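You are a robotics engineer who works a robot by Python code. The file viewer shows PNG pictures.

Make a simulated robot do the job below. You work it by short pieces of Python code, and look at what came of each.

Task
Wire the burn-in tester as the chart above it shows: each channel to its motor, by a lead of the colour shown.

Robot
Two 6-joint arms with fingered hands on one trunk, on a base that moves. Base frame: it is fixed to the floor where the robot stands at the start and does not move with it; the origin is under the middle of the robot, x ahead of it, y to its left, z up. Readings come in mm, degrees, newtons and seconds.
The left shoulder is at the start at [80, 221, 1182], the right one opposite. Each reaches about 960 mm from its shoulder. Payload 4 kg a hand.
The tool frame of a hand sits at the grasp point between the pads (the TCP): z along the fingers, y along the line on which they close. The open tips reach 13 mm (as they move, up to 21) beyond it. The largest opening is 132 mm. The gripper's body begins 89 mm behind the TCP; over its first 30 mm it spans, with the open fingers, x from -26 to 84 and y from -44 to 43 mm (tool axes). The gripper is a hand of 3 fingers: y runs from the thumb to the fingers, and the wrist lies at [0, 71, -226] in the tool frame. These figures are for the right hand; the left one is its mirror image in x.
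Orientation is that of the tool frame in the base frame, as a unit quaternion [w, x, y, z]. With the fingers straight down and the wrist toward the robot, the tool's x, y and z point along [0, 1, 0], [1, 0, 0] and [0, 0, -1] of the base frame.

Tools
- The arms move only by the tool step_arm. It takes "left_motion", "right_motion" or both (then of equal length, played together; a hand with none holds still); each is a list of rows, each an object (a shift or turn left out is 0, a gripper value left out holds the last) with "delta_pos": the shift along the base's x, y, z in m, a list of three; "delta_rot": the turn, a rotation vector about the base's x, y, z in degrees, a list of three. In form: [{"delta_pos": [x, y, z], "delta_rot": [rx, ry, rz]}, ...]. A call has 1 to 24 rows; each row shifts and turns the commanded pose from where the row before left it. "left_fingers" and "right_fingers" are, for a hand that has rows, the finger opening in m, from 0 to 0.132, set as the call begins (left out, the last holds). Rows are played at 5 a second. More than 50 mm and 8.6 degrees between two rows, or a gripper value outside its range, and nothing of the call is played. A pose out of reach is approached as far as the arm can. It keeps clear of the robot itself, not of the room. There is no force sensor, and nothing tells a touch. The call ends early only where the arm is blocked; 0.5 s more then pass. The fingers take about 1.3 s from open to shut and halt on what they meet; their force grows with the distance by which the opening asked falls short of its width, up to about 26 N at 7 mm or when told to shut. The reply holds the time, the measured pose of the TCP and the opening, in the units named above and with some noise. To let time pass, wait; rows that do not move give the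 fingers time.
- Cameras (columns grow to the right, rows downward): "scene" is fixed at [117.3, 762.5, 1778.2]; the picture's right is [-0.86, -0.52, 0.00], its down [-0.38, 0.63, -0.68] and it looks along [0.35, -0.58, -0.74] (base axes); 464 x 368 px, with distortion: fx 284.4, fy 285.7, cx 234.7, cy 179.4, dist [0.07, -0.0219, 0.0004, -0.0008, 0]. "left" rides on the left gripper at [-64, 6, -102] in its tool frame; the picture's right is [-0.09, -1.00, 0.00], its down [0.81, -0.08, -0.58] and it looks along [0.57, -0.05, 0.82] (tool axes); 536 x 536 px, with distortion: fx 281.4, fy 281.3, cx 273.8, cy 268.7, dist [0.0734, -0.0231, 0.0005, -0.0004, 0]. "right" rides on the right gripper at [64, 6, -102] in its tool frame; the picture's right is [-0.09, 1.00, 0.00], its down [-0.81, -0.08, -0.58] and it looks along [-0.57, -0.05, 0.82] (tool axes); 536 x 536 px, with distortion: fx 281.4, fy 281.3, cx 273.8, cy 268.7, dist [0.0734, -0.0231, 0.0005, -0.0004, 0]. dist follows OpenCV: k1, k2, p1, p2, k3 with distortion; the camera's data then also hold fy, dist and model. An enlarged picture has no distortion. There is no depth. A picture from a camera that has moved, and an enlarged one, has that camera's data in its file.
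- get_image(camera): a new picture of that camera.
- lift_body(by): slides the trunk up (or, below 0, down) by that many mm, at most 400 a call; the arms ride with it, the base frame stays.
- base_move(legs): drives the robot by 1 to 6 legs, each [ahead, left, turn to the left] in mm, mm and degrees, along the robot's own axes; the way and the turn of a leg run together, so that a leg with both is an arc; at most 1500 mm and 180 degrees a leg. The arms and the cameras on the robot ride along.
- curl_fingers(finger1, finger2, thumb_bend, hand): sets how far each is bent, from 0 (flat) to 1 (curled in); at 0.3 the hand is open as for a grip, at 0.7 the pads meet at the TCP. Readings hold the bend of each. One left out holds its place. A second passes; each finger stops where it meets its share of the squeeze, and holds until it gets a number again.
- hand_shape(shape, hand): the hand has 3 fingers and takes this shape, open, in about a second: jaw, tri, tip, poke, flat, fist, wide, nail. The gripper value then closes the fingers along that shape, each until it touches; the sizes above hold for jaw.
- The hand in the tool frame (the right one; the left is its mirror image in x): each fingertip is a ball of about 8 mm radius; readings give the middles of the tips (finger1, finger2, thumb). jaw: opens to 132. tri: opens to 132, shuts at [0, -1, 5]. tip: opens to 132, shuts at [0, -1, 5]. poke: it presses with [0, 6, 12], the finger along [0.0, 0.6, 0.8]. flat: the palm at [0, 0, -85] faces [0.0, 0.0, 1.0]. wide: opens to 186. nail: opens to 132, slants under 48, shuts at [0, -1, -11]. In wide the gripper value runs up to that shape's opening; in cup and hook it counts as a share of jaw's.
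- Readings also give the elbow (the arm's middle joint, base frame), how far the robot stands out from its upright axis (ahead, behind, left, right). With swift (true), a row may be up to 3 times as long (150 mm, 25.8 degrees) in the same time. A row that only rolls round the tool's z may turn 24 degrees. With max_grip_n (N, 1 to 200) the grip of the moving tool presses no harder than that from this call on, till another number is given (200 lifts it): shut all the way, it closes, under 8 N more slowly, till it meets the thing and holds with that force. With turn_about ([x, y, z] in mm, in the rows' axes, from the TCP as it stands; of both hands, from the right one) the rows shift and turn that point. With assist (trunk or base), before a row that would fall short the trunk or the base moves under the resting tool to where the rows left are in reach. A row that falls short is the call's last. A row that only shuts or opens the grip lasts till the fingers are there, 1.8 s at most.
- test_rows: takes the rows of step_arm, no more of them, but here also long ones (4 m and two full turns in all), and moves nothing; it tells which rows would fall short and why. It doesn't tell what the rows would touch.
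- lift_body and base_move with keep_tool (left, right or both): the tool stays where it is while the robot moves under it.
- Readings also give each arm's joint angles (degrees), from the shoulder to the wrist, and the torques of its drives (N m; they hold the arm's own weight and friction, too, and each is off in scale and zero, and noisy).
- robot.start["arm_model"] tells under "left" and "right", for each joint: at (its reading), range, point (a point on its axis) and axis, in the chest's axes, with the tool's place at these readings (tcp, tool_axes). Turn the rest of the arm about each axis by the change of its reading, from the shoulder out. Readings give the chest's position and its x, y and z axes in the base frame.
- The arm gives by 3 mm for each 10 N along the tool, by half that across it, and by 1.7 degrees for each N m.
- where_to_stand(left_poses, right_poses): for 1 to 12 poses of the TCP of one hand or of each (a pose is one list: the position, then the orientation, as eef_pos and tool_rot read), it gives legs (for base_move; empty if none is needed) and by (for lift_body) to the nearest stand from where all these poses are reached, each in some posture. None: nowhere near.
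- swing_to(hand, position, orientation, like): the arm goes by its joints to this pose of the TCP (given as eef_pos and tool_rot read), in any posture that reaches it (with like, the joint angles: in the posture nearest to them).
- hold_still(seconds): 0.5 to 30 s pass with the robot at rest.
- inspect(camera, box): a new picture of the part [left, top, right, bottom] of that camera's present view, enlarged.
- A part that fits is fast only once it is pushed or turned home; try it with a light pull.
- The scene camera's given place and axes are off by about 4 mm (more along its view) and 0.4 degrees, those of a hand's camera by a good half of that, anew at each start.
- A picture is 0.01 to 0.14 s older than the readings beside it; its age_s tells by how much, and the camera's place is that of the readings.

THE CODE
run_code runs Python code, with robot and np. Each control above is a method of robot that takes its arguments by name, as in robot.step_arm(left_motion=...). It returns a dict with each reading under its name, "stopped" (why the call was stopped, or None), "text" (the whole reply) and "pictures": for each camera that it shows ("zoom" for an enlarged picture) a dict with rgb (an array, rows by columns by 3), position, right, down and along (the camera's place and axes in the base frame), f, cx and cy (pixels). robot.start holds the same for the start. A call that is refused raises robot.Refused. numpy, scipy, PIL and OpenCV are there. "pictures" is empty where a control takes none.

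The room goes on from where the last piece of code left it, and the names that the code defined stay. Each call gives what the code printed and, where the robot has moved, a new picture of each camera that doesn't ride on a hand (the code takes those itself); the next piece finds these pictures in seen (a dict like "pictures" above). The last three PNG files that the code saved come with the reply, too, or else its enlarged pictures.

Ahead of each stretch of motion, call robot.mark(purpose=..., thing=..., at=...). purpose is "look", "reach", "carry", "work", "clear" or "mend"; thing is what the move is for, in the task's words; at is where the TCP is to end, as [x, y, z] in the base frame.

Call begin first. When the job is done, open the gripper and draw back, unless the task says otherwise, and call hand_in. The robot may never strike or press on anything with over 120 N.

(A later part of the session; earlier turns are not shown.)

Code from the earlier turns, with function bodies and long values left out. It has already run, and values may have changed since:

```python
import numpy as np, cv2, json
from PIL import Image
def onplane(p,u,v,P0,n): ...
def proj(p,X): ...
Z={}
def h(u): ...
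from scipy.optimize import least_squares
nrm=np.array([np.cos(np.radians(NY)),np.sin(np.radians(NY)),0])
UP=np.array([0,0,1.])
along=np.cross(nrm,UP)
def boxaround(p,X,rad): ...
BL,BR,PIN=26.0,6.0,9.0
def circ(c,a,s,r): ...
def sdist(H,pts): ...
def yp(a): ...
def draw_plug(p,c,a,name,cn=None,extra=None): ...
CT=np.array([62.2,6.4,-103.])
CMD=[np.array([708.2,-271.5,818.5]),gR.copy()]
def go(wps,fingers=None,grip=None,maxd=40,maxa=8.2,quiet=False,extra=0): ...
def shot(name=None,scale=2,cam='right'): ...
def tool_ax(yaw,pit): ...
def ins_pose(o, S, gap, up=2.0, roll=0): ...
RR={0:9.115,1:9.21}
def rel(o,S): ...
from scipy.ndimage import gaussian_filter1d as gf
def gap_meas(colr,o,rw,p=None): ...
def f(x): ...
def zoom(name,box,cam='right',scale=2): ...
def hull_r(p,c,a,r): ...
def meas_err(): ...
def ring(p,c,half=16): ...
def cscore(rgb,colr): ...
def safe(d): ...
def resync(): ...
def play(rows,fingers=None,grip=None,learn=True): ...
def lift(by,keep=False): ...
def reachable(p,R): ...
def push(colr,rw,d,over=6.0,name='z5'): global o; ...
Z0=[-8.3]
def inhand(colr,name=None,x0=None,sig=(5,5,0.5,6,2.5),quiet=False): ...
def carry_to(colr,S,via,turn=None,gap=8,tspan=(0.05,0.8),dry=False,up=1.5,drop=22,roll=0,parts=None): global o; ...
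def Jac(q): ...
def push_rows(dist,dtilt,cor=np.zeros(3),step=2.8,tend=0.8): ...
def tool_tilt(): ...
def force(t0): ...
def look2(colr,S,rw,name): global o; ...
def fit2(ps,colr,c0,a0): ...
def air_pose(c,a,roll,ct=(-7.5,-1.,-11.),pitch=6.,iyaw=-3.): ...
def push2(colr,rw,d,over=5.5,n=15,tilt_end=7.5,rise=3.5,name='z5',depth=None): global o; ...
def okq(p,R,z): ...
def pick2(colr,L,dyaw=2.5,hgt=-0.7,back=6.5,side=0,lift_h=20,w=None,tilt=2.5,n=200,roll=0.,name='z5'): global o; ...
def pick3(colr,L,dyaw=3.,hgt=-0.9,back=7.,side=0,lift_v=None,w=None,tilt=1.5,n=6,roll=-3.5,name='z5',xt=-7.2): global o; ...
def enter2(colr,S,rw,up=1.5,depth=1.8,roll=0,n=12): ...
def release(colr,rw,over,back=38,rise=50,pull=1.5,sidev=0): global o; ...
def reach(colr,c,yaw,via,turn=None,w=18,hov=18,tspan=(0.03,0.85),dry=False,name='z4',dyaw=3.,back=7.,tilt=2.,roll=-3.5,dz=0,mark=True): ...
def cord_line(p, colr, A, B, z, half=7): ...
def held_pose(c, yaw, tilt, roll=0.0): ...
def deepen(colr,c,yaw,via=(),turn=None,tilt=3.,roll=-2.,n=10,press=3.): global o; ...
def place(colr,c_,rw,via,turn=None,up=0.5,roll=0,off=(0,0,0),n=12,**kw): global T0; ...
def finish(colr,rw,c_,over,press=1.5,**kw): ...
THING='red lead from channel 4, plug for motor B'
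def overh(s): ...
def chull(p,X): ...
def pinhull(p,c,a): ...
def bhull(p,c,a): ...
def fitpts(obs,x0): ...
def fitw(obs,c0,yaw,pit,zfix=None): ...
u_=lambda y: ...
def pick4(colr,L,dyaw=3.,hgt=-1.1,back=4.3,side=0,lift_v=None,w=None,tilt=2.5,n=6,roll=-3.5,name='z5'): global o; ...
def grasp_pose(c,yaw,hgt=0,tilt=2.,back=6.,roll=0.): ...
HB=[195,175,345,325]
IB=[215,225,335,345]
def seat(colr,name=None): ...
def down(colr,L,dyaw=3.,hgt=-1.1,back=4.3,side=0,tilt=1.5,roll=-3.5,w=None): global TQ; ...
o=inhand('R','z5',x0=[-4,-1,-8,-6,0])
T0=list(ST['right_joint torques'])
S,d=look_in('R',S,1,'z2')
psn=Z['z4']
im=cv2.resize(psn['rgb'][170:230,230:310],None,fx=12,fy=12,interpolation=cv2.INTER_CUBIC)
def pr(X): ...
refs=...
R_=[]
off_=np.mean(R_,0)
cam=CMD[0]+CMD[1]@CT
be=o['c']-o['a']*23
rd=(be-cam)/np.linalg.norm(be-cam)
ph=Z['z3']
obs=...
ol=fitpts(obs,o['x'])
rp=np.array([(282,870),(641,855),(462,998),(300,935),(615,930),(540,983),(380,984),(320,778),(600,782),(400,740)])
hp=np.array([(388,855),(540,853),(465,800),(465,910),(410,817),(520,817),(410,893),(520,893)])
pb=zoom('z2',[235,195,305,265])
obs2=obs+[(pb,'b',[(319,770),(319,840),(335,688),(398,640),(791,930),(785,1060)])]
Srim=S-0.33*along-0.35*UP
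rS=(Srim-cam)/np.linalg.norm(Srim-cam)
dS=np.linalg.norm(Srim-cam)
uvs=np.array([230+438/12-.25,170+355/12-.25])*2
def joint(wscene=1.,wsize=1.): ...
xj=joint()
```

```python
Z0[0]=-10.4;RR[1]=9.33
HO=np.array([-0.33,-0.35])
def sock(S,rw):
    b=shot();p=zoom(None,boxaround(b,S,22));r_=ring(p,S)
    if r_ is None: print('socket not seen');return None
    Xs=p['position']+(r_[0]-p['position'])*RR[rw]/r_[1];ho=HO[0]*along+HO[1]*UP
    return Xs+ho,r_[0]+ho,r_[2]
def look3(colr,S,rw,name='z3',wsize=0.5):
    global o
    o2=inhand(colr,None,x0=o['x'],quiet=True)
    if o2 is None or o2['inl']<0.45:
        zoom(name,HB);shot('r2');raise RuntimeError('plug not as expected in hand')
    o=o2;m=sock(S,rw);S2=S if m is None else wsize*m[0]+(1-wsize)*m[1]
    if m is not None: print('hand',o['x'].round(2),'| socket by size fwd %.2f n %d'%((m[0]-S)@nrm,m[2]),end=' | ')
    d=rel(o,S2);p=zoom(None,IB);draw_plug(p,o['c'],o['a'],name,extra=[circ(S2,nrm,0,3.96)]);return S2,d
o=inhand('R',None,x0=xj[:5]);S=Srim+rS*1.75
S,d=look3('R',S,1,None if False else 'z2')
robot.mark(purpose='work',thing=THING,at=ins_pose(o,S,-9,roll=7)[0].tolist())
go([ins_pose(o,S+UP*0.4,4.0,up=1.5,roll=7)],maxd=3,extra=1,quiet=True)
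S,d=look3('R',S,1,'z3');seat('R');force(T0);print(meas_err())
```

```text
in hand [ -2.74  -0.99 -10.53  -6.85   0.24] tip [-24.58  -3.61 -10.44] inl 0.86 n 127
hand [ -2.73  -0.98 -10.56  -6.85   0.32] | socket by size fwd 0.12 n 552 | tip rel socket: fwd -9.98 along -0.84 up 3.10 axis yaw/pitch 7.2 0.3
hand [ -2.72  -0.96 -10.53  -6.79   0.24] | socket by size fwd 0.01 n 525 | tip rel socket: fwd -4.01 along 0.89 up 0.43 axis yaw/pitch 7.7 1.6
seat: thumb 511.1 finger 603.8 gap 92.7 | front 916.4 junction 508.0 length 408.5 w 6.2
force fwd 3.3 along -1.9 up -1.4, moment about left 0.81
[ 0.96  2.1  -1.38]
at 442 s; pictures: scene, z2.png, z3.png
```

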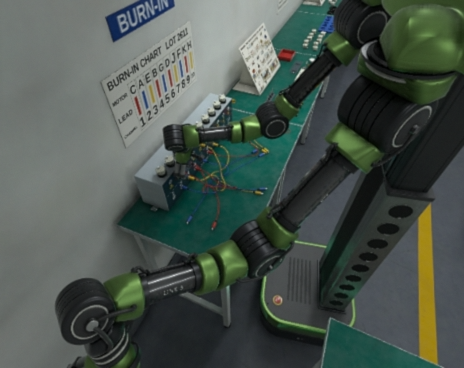

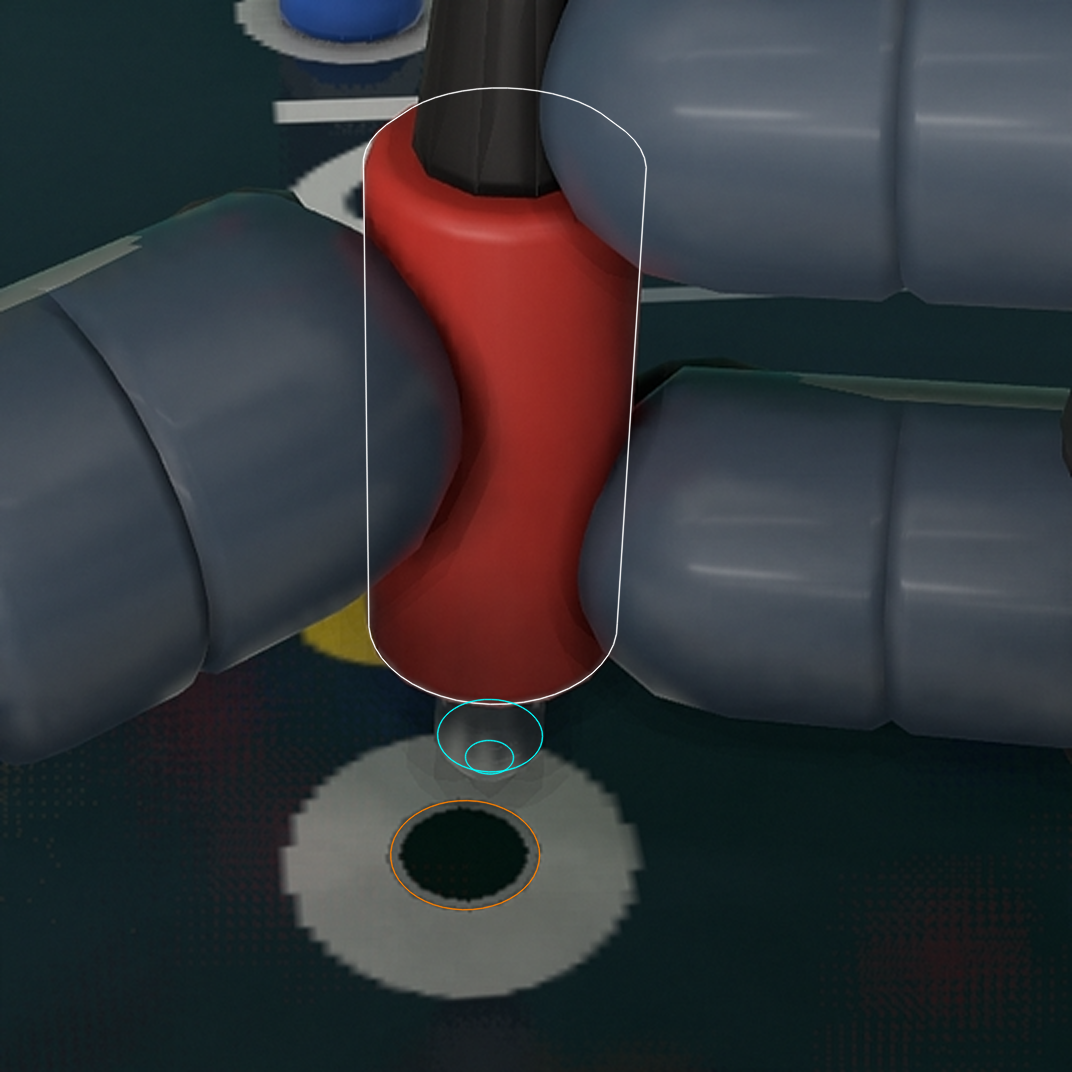

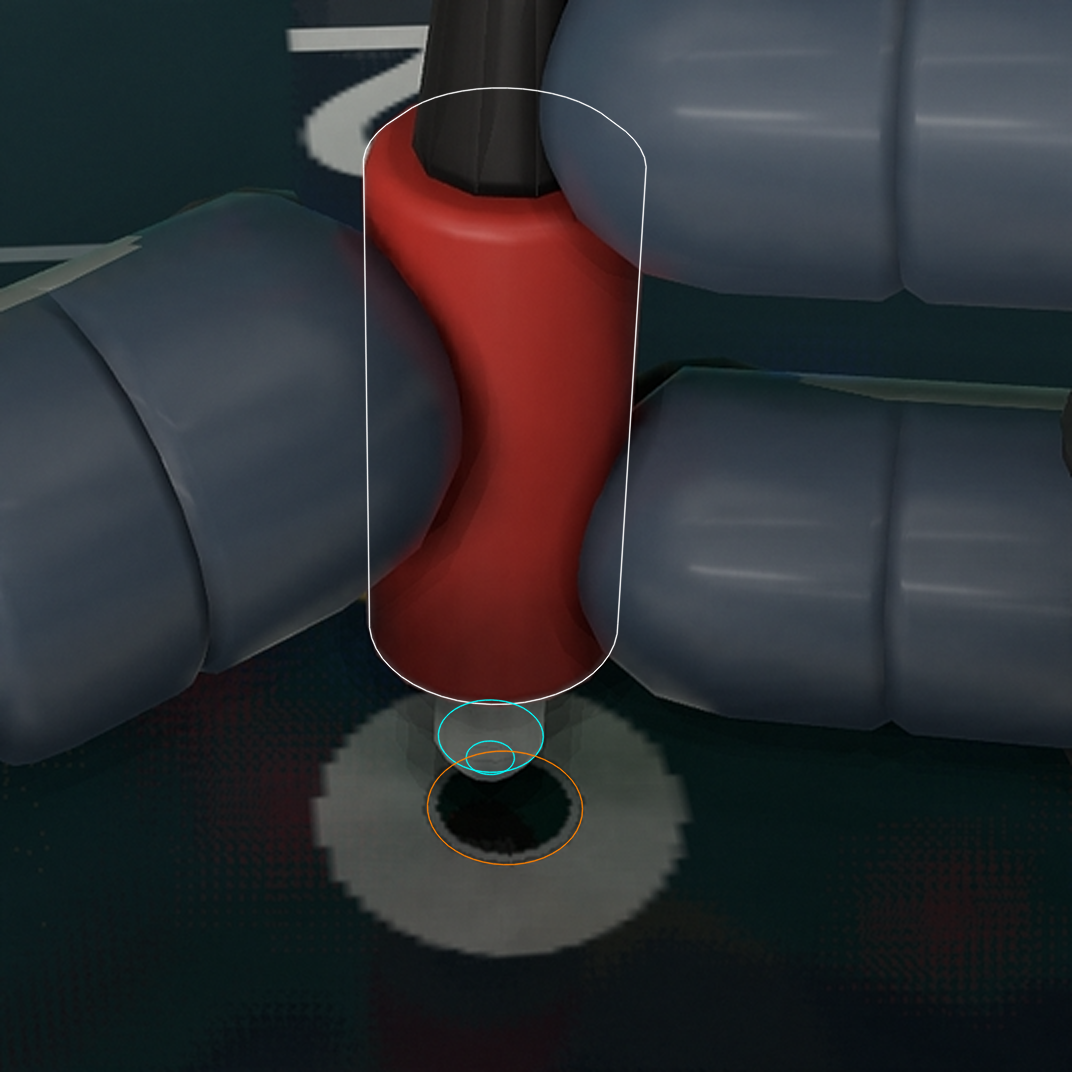

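```python
go([(CMD[0]+nrm*2.7-along*0.5-UP*0.2,CMD[1])],maxd=3,extra=1,quiet=True)
S,d=look3('R',S,1,'z3');seat('R');force(T0);print(meas_err());zoom('z4',[240,275,300,335]);
```

```text
hand [ -2.71  -0.99 -10.53  -6.86   0.34] | socket by size fwd 0.40 n 466 | tip rel socket: fwd -1.51 along -0.07 up -0.13 axis yaw/pitch 7.6 1.5
seat: thumb 511.0 finger 603.8 gap 92.9 | front 916.3 junction 508.0 length 408.3 w 6.2
force fwd 5.7 along -3.8 up -2.9, moment about left 1.29
[ 0.7   2.14 -2.13]
at 443 s; pictures: scene, z3.png, z4.png
```

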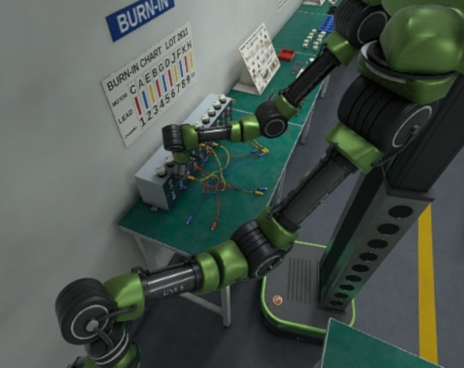

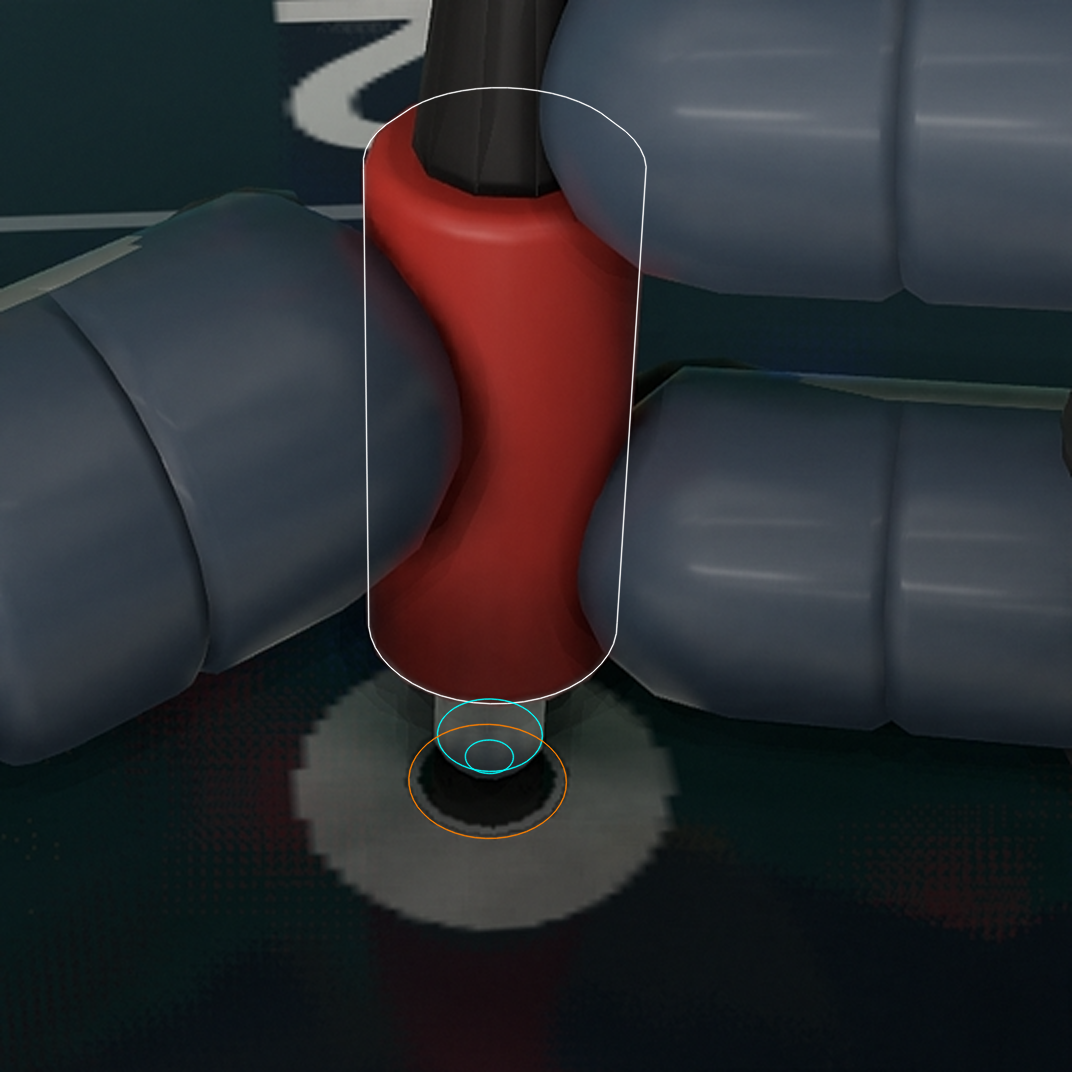

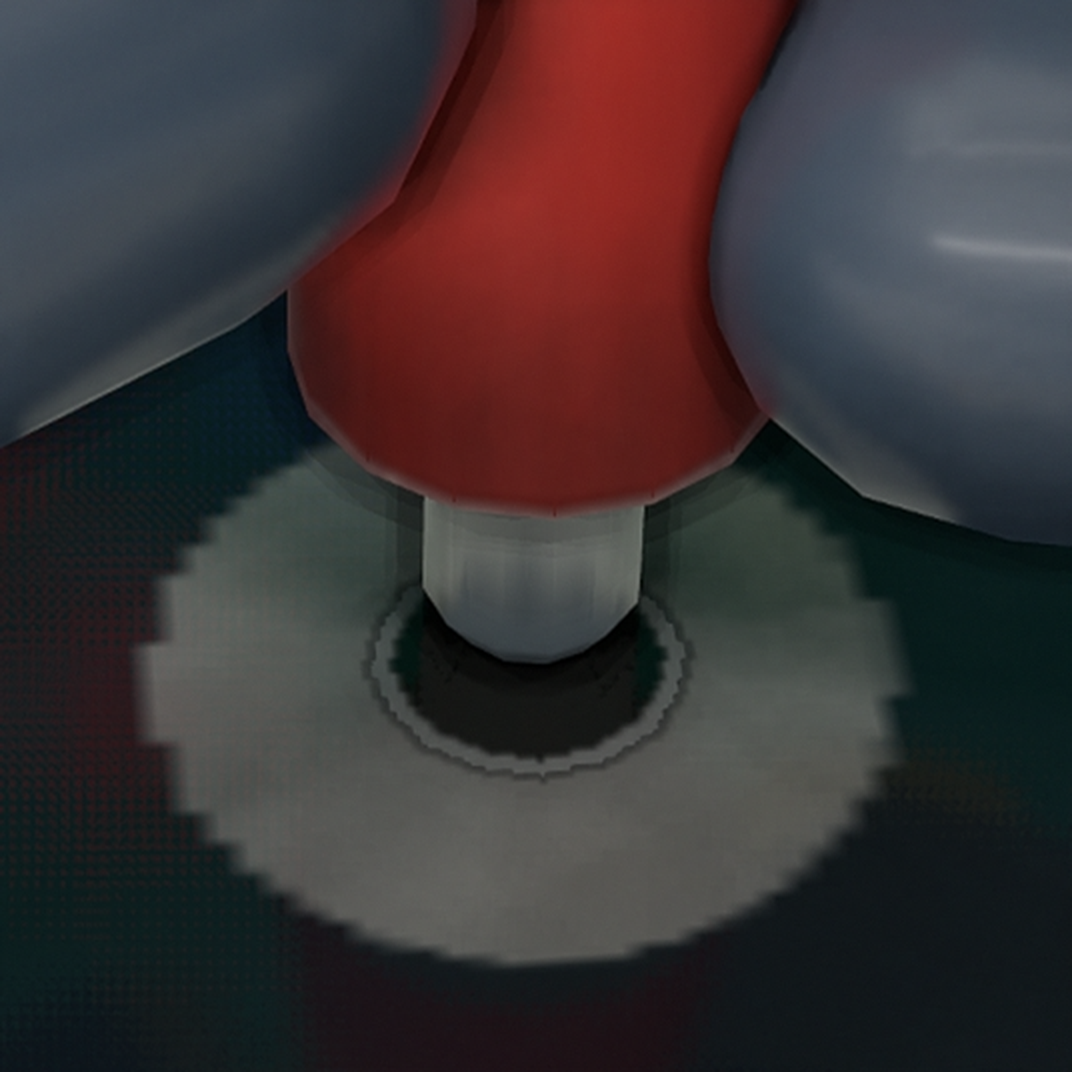

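```python
go([(CMD[0]+nrm*2.6+UP*0.2,CMD[1])],maxd=3,extra=1,quiet=True)
S,d=look3('R',S,1,'z3');s=seat('R');force(T0);print(meas_err());zoom('z4',[240,275,300,335]);
```

```text
hand [ -2.63  -1.01 -10.63  -6.81  -1.35] | socket by size fwd 0.74 n 385 | tip rel socket: fwd 0.61 along 0.18 up 1.33 axis yaw/pitch 7.4 3.2
seat: thumb 515.3 finger 602.2 gap 86.9 | front 918.3 junction 501.8 length 416.5 w 6.0
force fwd 3.4 along -1.6 up -0.5, moment about left 0.25
[-0.82  1.62 -1.76]
at 444 s; pictures: scene, z3.png, z4.png
```

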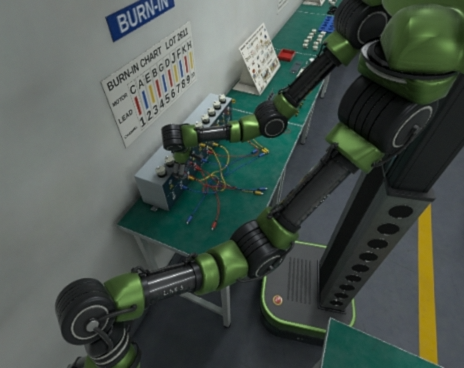

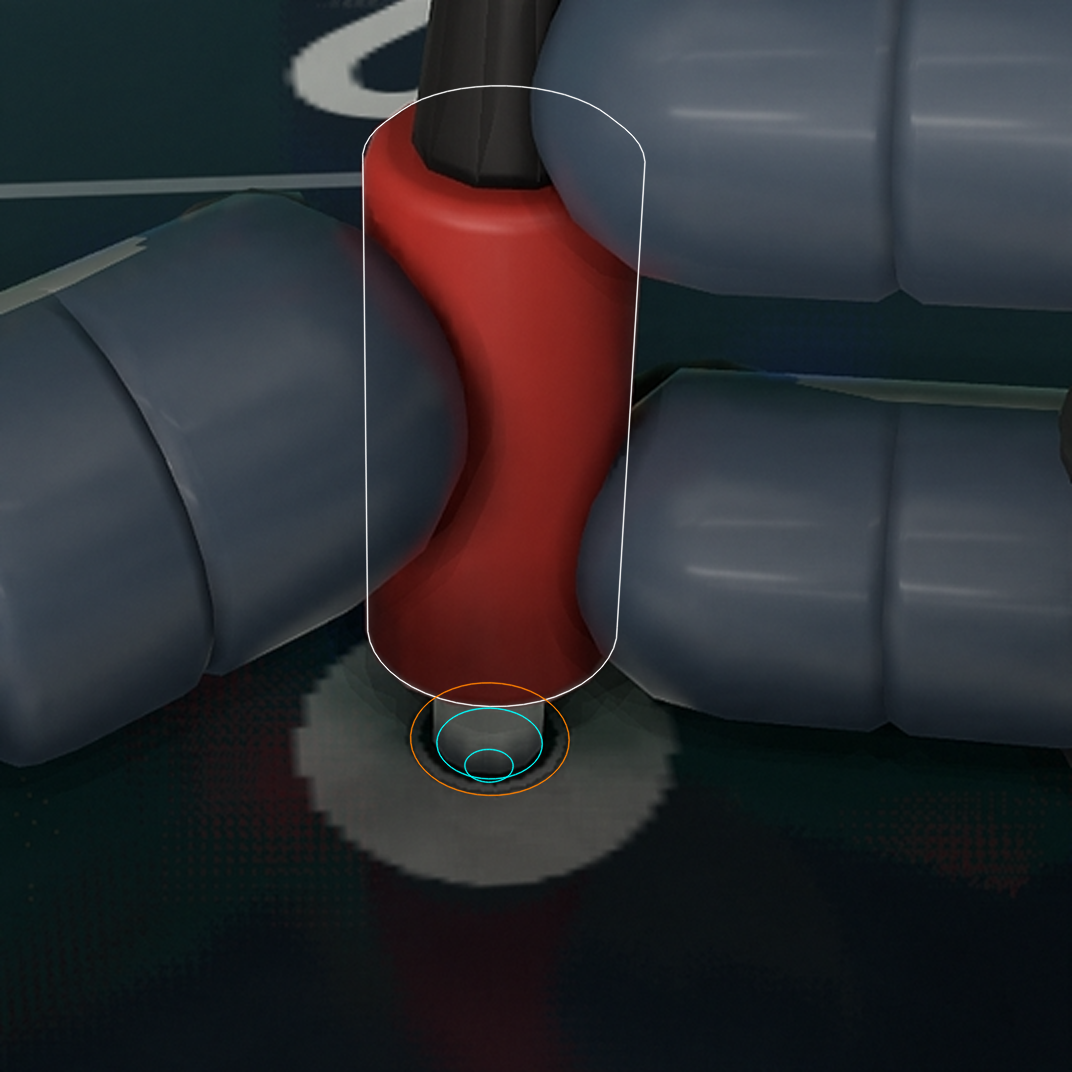

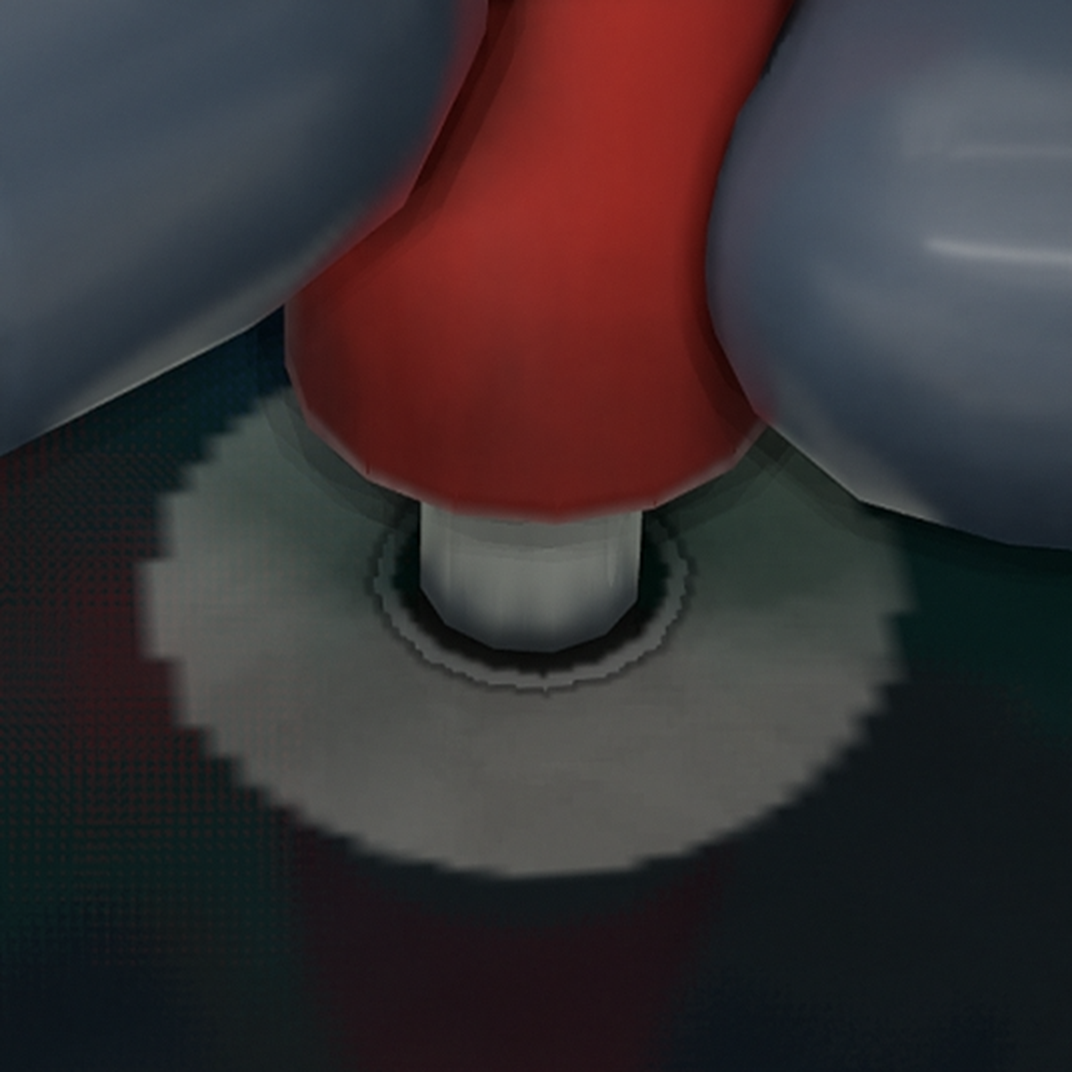

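```python
Z0[0]=-9.0
go([(CMD[0]+nrm*3.2+UP*0.7,CMD[1])],maxd=2,extra=1,quiet=True)
s=seat('R');force(T0);print(meas_err());o=inhand('R',None,x0=o['x']) or o
g=gap_meas('R',o,1,zoom('z3',IB));zoom('z4',[240,275,300,335]);
```

```text
seat: thumb 520.8 finger 603.5 gap 82.6 | front 916.7 junction 498.2 length 418.5 w 5.9
force fwd 14.3 along -5.5 up -3.3, moment about left 1.90
[-1.65  1.98 -1.66]
in hand [-3.49 -1.02 -9.34 -6.98 -3.05] tip [-25.3   -3.69 -10.51] inl 0.76 n 124
gap barrel to panel 6.50 mm (edge -0.65, contrast 2.41)
at 444 s; pictures: scene, z3.png, z4.png
```

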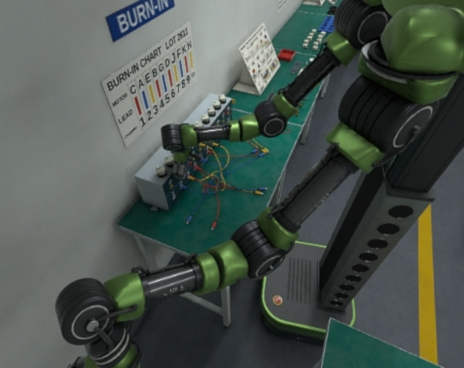

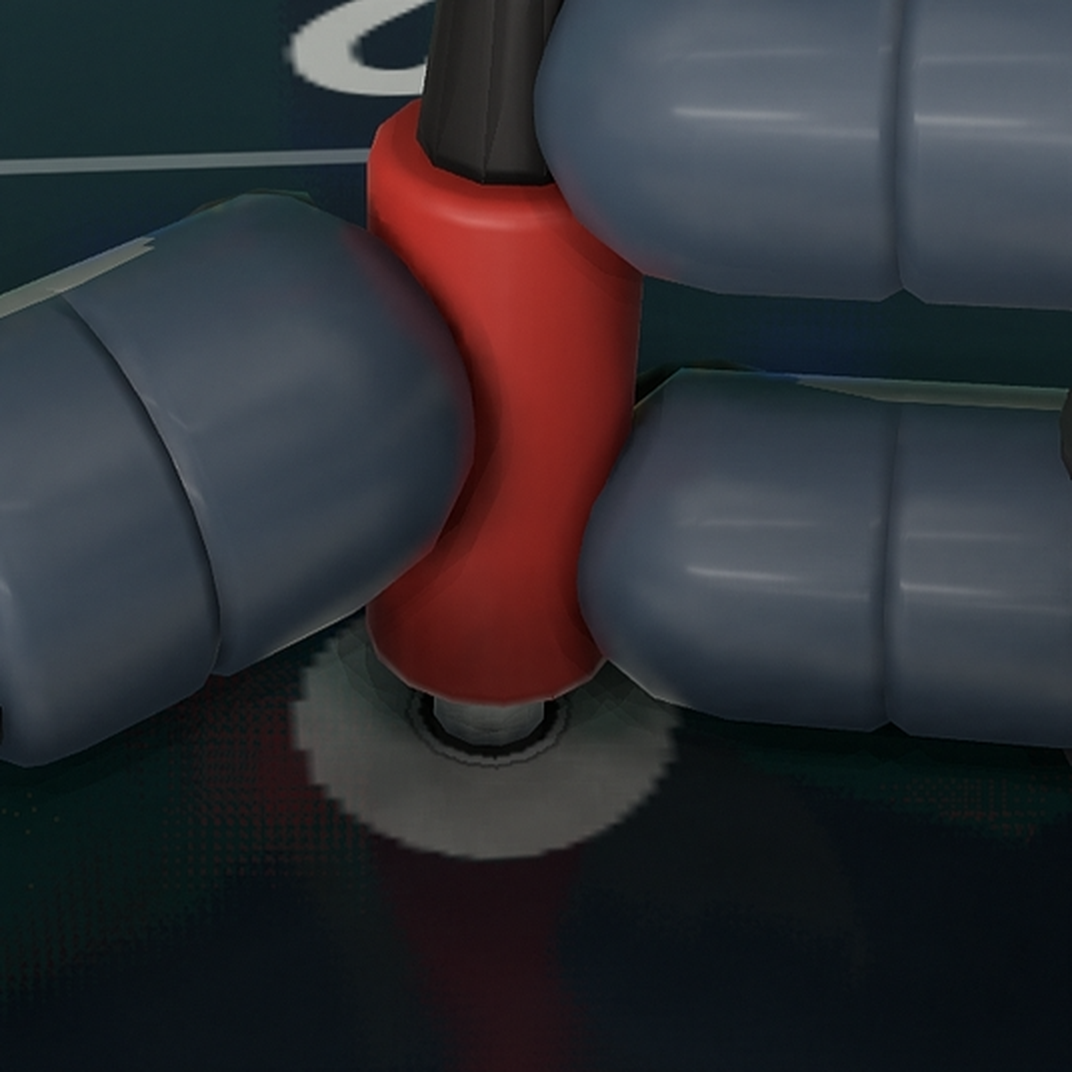

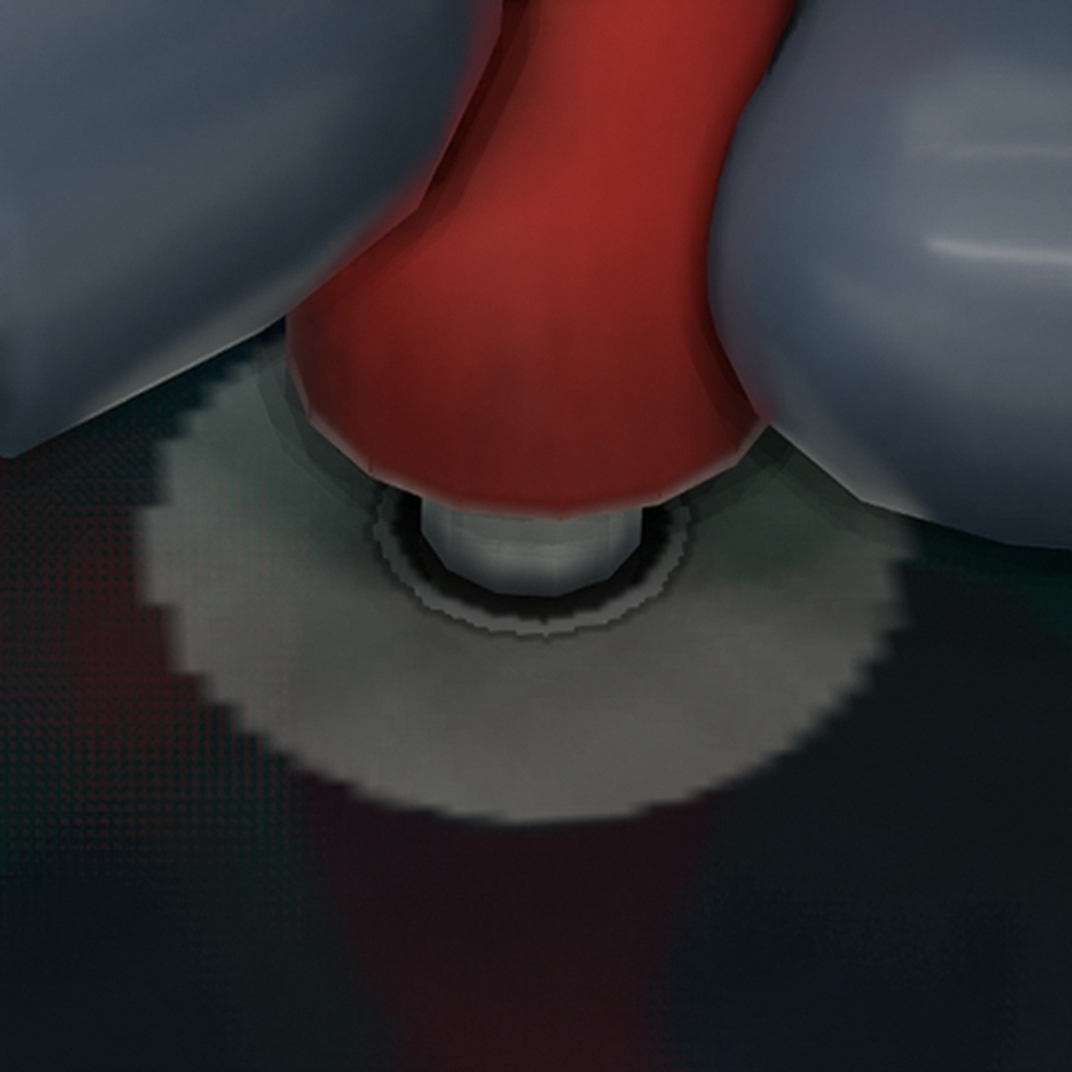

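```python
def depth_meas(colr,rw,name=None):
    # gap between the barrel's face and the panel, from the barrel's top edge and the ring's top edge
    p=zoom(name,IB);c=CMD[0]+CMD[1]@o['ct'];a=CMD[1]@o['at'];F=c+a*BL/2;t=np.arange(-4,13,0.05)
    def prof(hh):
        X=F[None,None,:]+t[None,:,None]*nrm+UP*hh+np.linspace(-1.5,1.5,9)[:,None,None]*along
        uv=proj(p,X.reshape(-1,3)).reshape(9,-1,2).astype(np.float32);return cv2.remap(p['rgb'],uv[...,0],uv[...,1],cv2.INTER_LINEAR).astype(float).mean(0)
    cs=cscore(prof(5.9)[None],colr)[0];g=np.gradient(gf(cs,3));t1=t[np.argmin(np.where(np.abs(t)<2.5,g,0))]
    w=prof(9.3).min(1);g=np.gradient(gf(w,3));j=np.argmin(np.where(t>t1-1.6,g,0));print('gap %.2f (edge %.2f, contrast %.2f)'%(t[j]-t1,t1,-g[j]));return t[j]-t1
depth_meas('R',1)
rows=push_rows(3.2,1.5,step=1.7)
for r_ in rows: r_['delta_pos'][2]+=0.0005
play(rows+[{'delta_pos':[0,0,0]}])
s=seat('R');force(T0);print(meas_err());o=inhand('R',None,x0=o['x']) or o
g=depth_meas('R',1,'z3');zoom('z4',[240,275,300,335]);
```

```text
gap 6.80 (edge -0.65, contrast 5.31)
seat: thumb 522.3 finger 602.2 gap 79.9 | front 906.7 junction 499.2 length 407.5 w 5.5
force fwd 12.4 along -0.9 up -0.9, moment about left 0.68
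[-2.42 -0.41 -1.75]
in hand [-3.16 -0.91 -9.14 -6.71 -0.73] tip [-25.01  -3.48  -9.42] inl 0.74 n 125
gap 5.15 (edge -0.65, contrast 5.24)
at 445 s; pictures: scene, z3.png, z4.png
```

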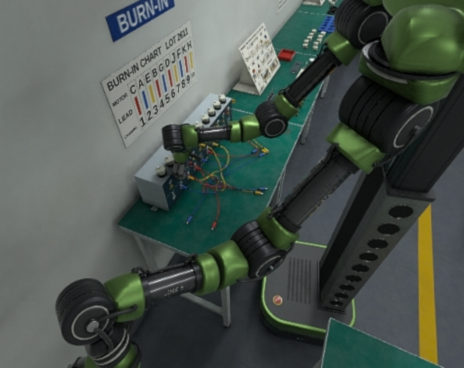

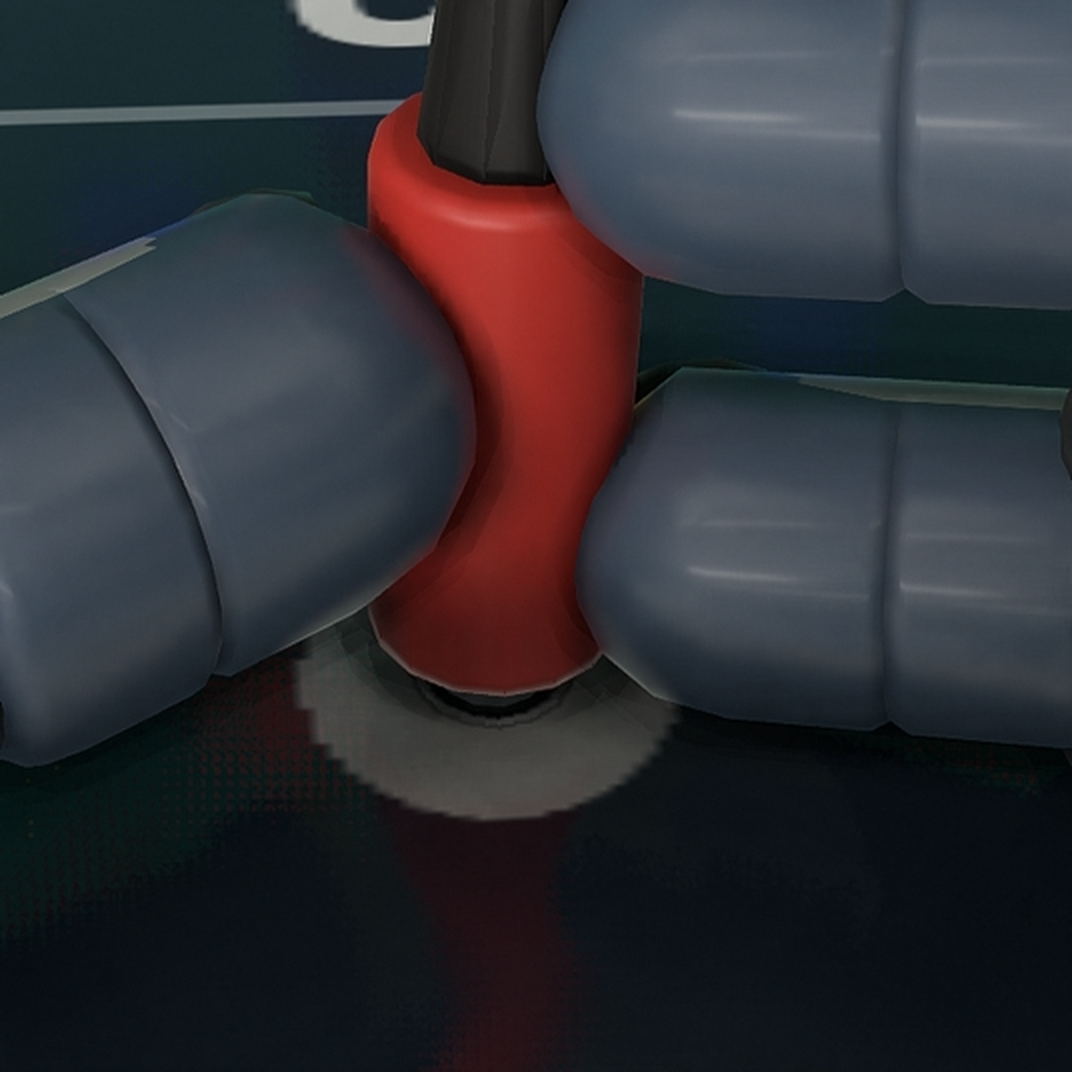

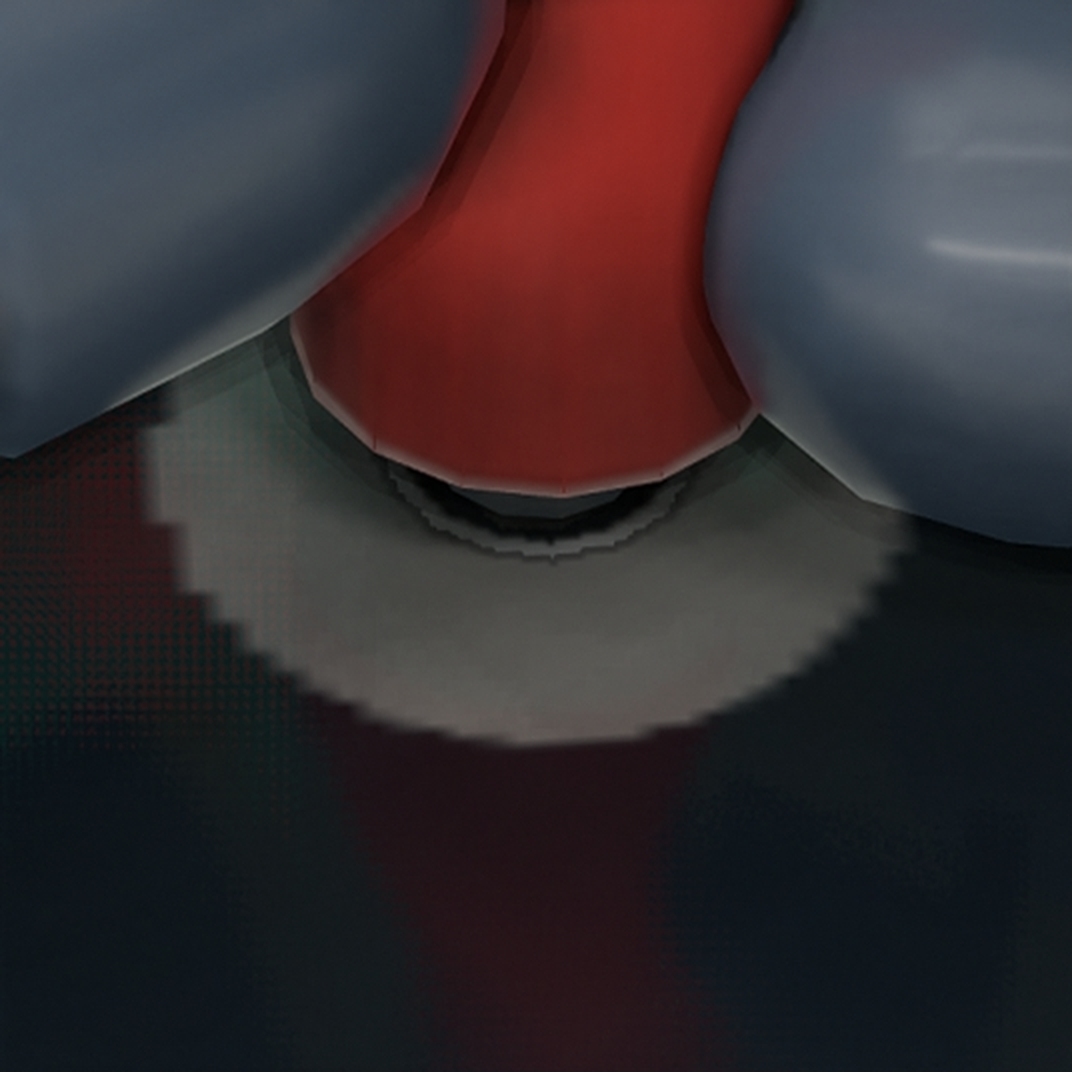

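```python
rows=push_rows(3.6,1.5,step=1.9)
for r_ in rows: r_['delta_pos'][2]+=0.0002
play(rows+[{'delta_pos':[0,0,0]}])
s=seat('R');force(T0);print(meas_err());o=inhand('R',None,x0=o['x']) or o
g=depth_meas('R',1,'z3');zoom('z4',[240,275,300,335]);
```

```text
seat: thumb 523.6 finger 602.2 gap 78.6 | front 902.4 junction 501.5 length 400.8 w 5.5
force fwd 12.8 along -0.4 up 1.8, moment about left 0.70
[-2.57  1.29 -2.44]
in hand [-2.99 -0.79 -9.17 -6.31  0.8 ] tip [-24.85  -3.2   -8.86] inl 0.73 n 120
gap 1.20 (edge -0.75, contrast 5.18)
at 446 s; pictures: scene, z3.png, z4.png
```

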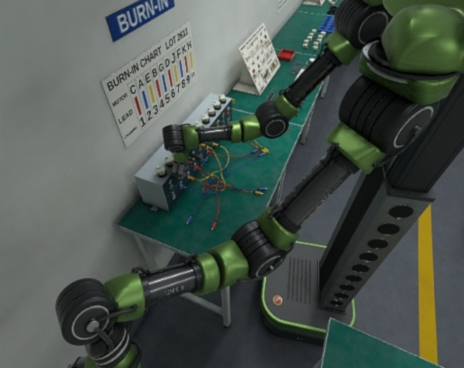

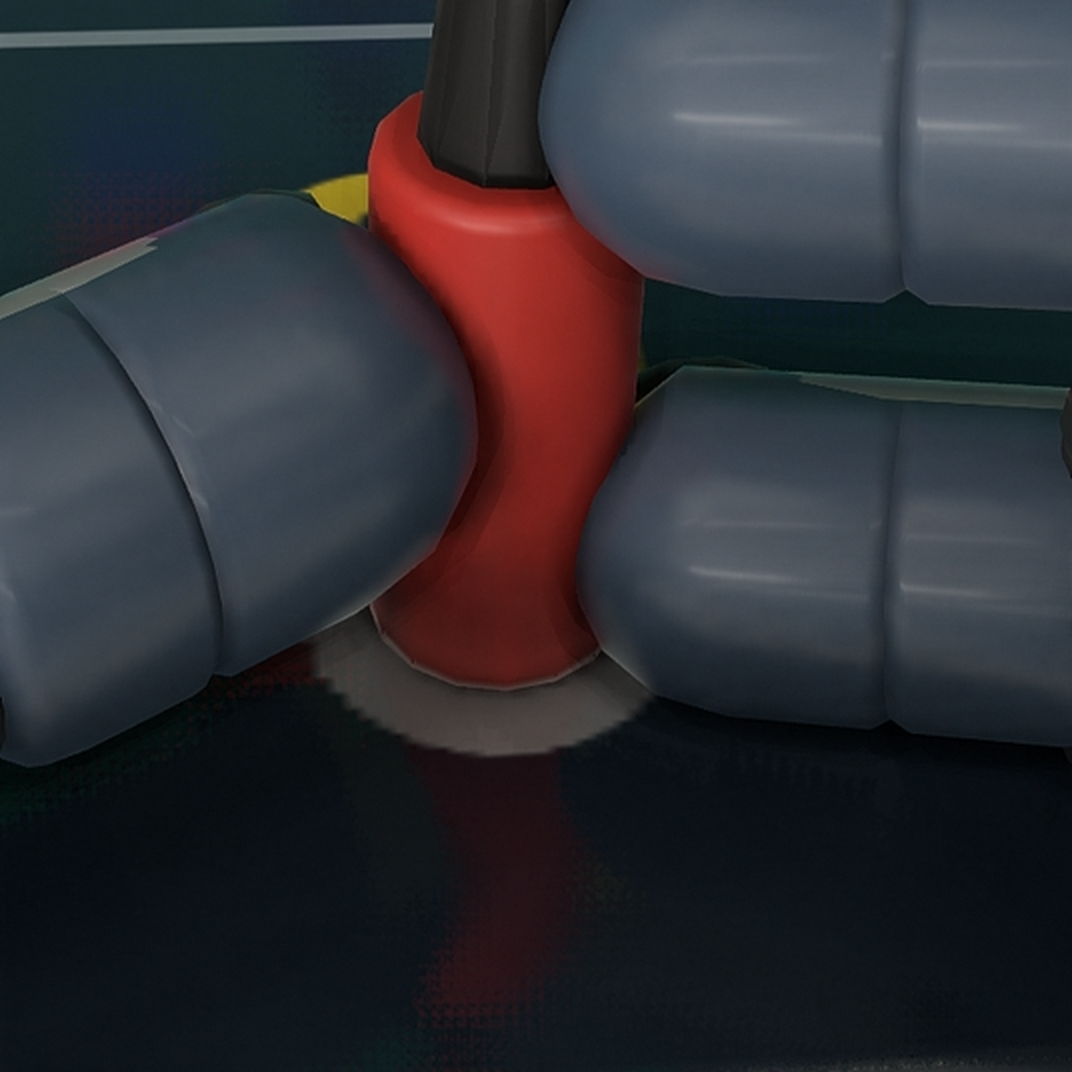

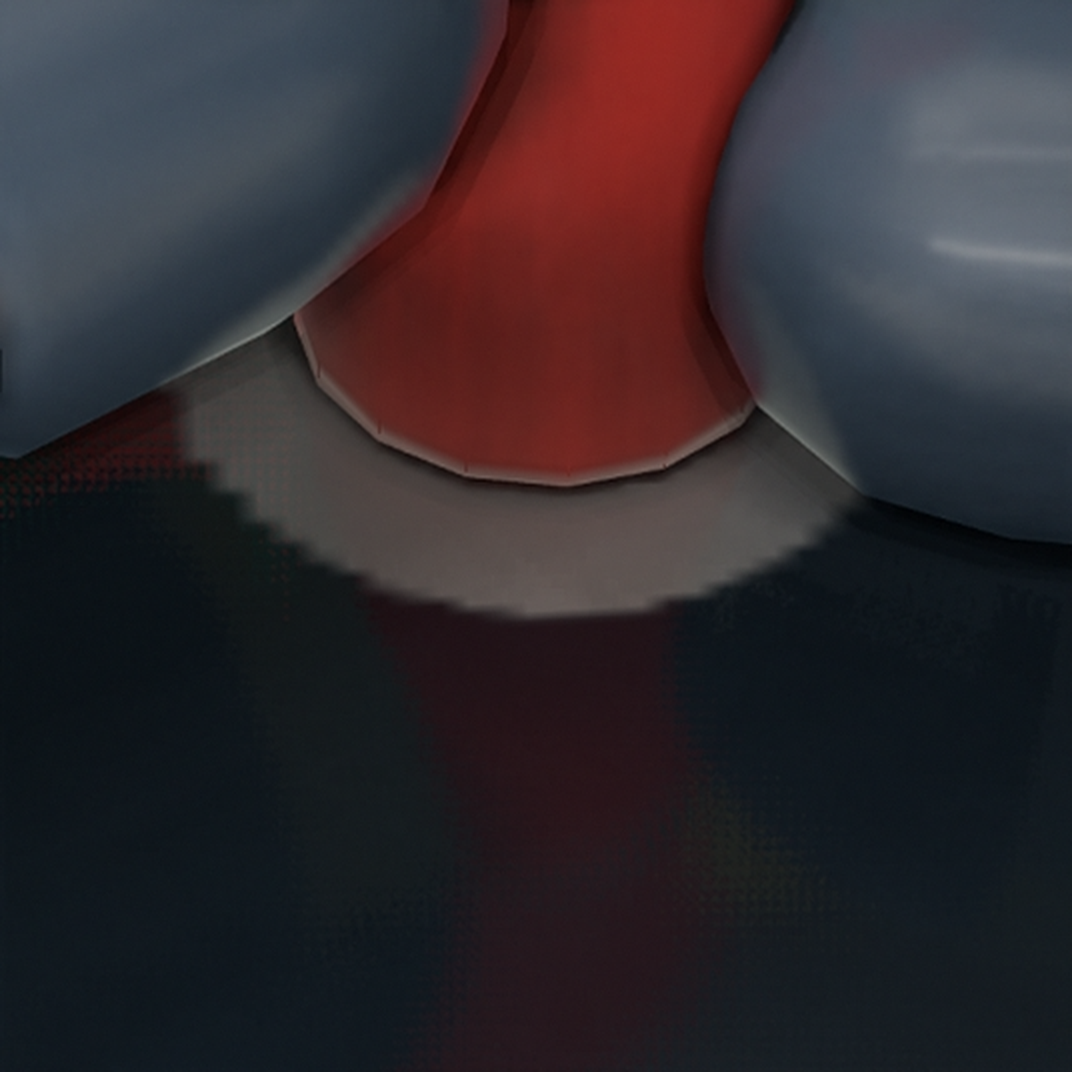

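```python
play([{'delta_pos':(nrm*0.0025).tolist()},{'delta_pos':[0,0,0]}])
s=seat('R');force(T0);print(meas_err());o=inhand('R',None,x0=o['x']) or o
g=depth_meas('R',1,'z3');zoom('z4',[240,275,300,335]);
```

```text
seat: thumb 525.4 finger 603.8 gap 78.5 | front 899.7 junction 498.4 length 401.3 w 5.6
force fwd 16.3 along 1.3 up 1.4, moment about left 0.21
[-4.67  0.94 -2.35]
in hand [-2.76 -0.68 -9.21 -6.63  1.29] tip [-24.61  -3.21  -8.71] inl 0.74 n 120
gap 1.05 (edge -0.65, contrast 4.75)
at 447 s; pictures: scene, z3.png, z4.png
```

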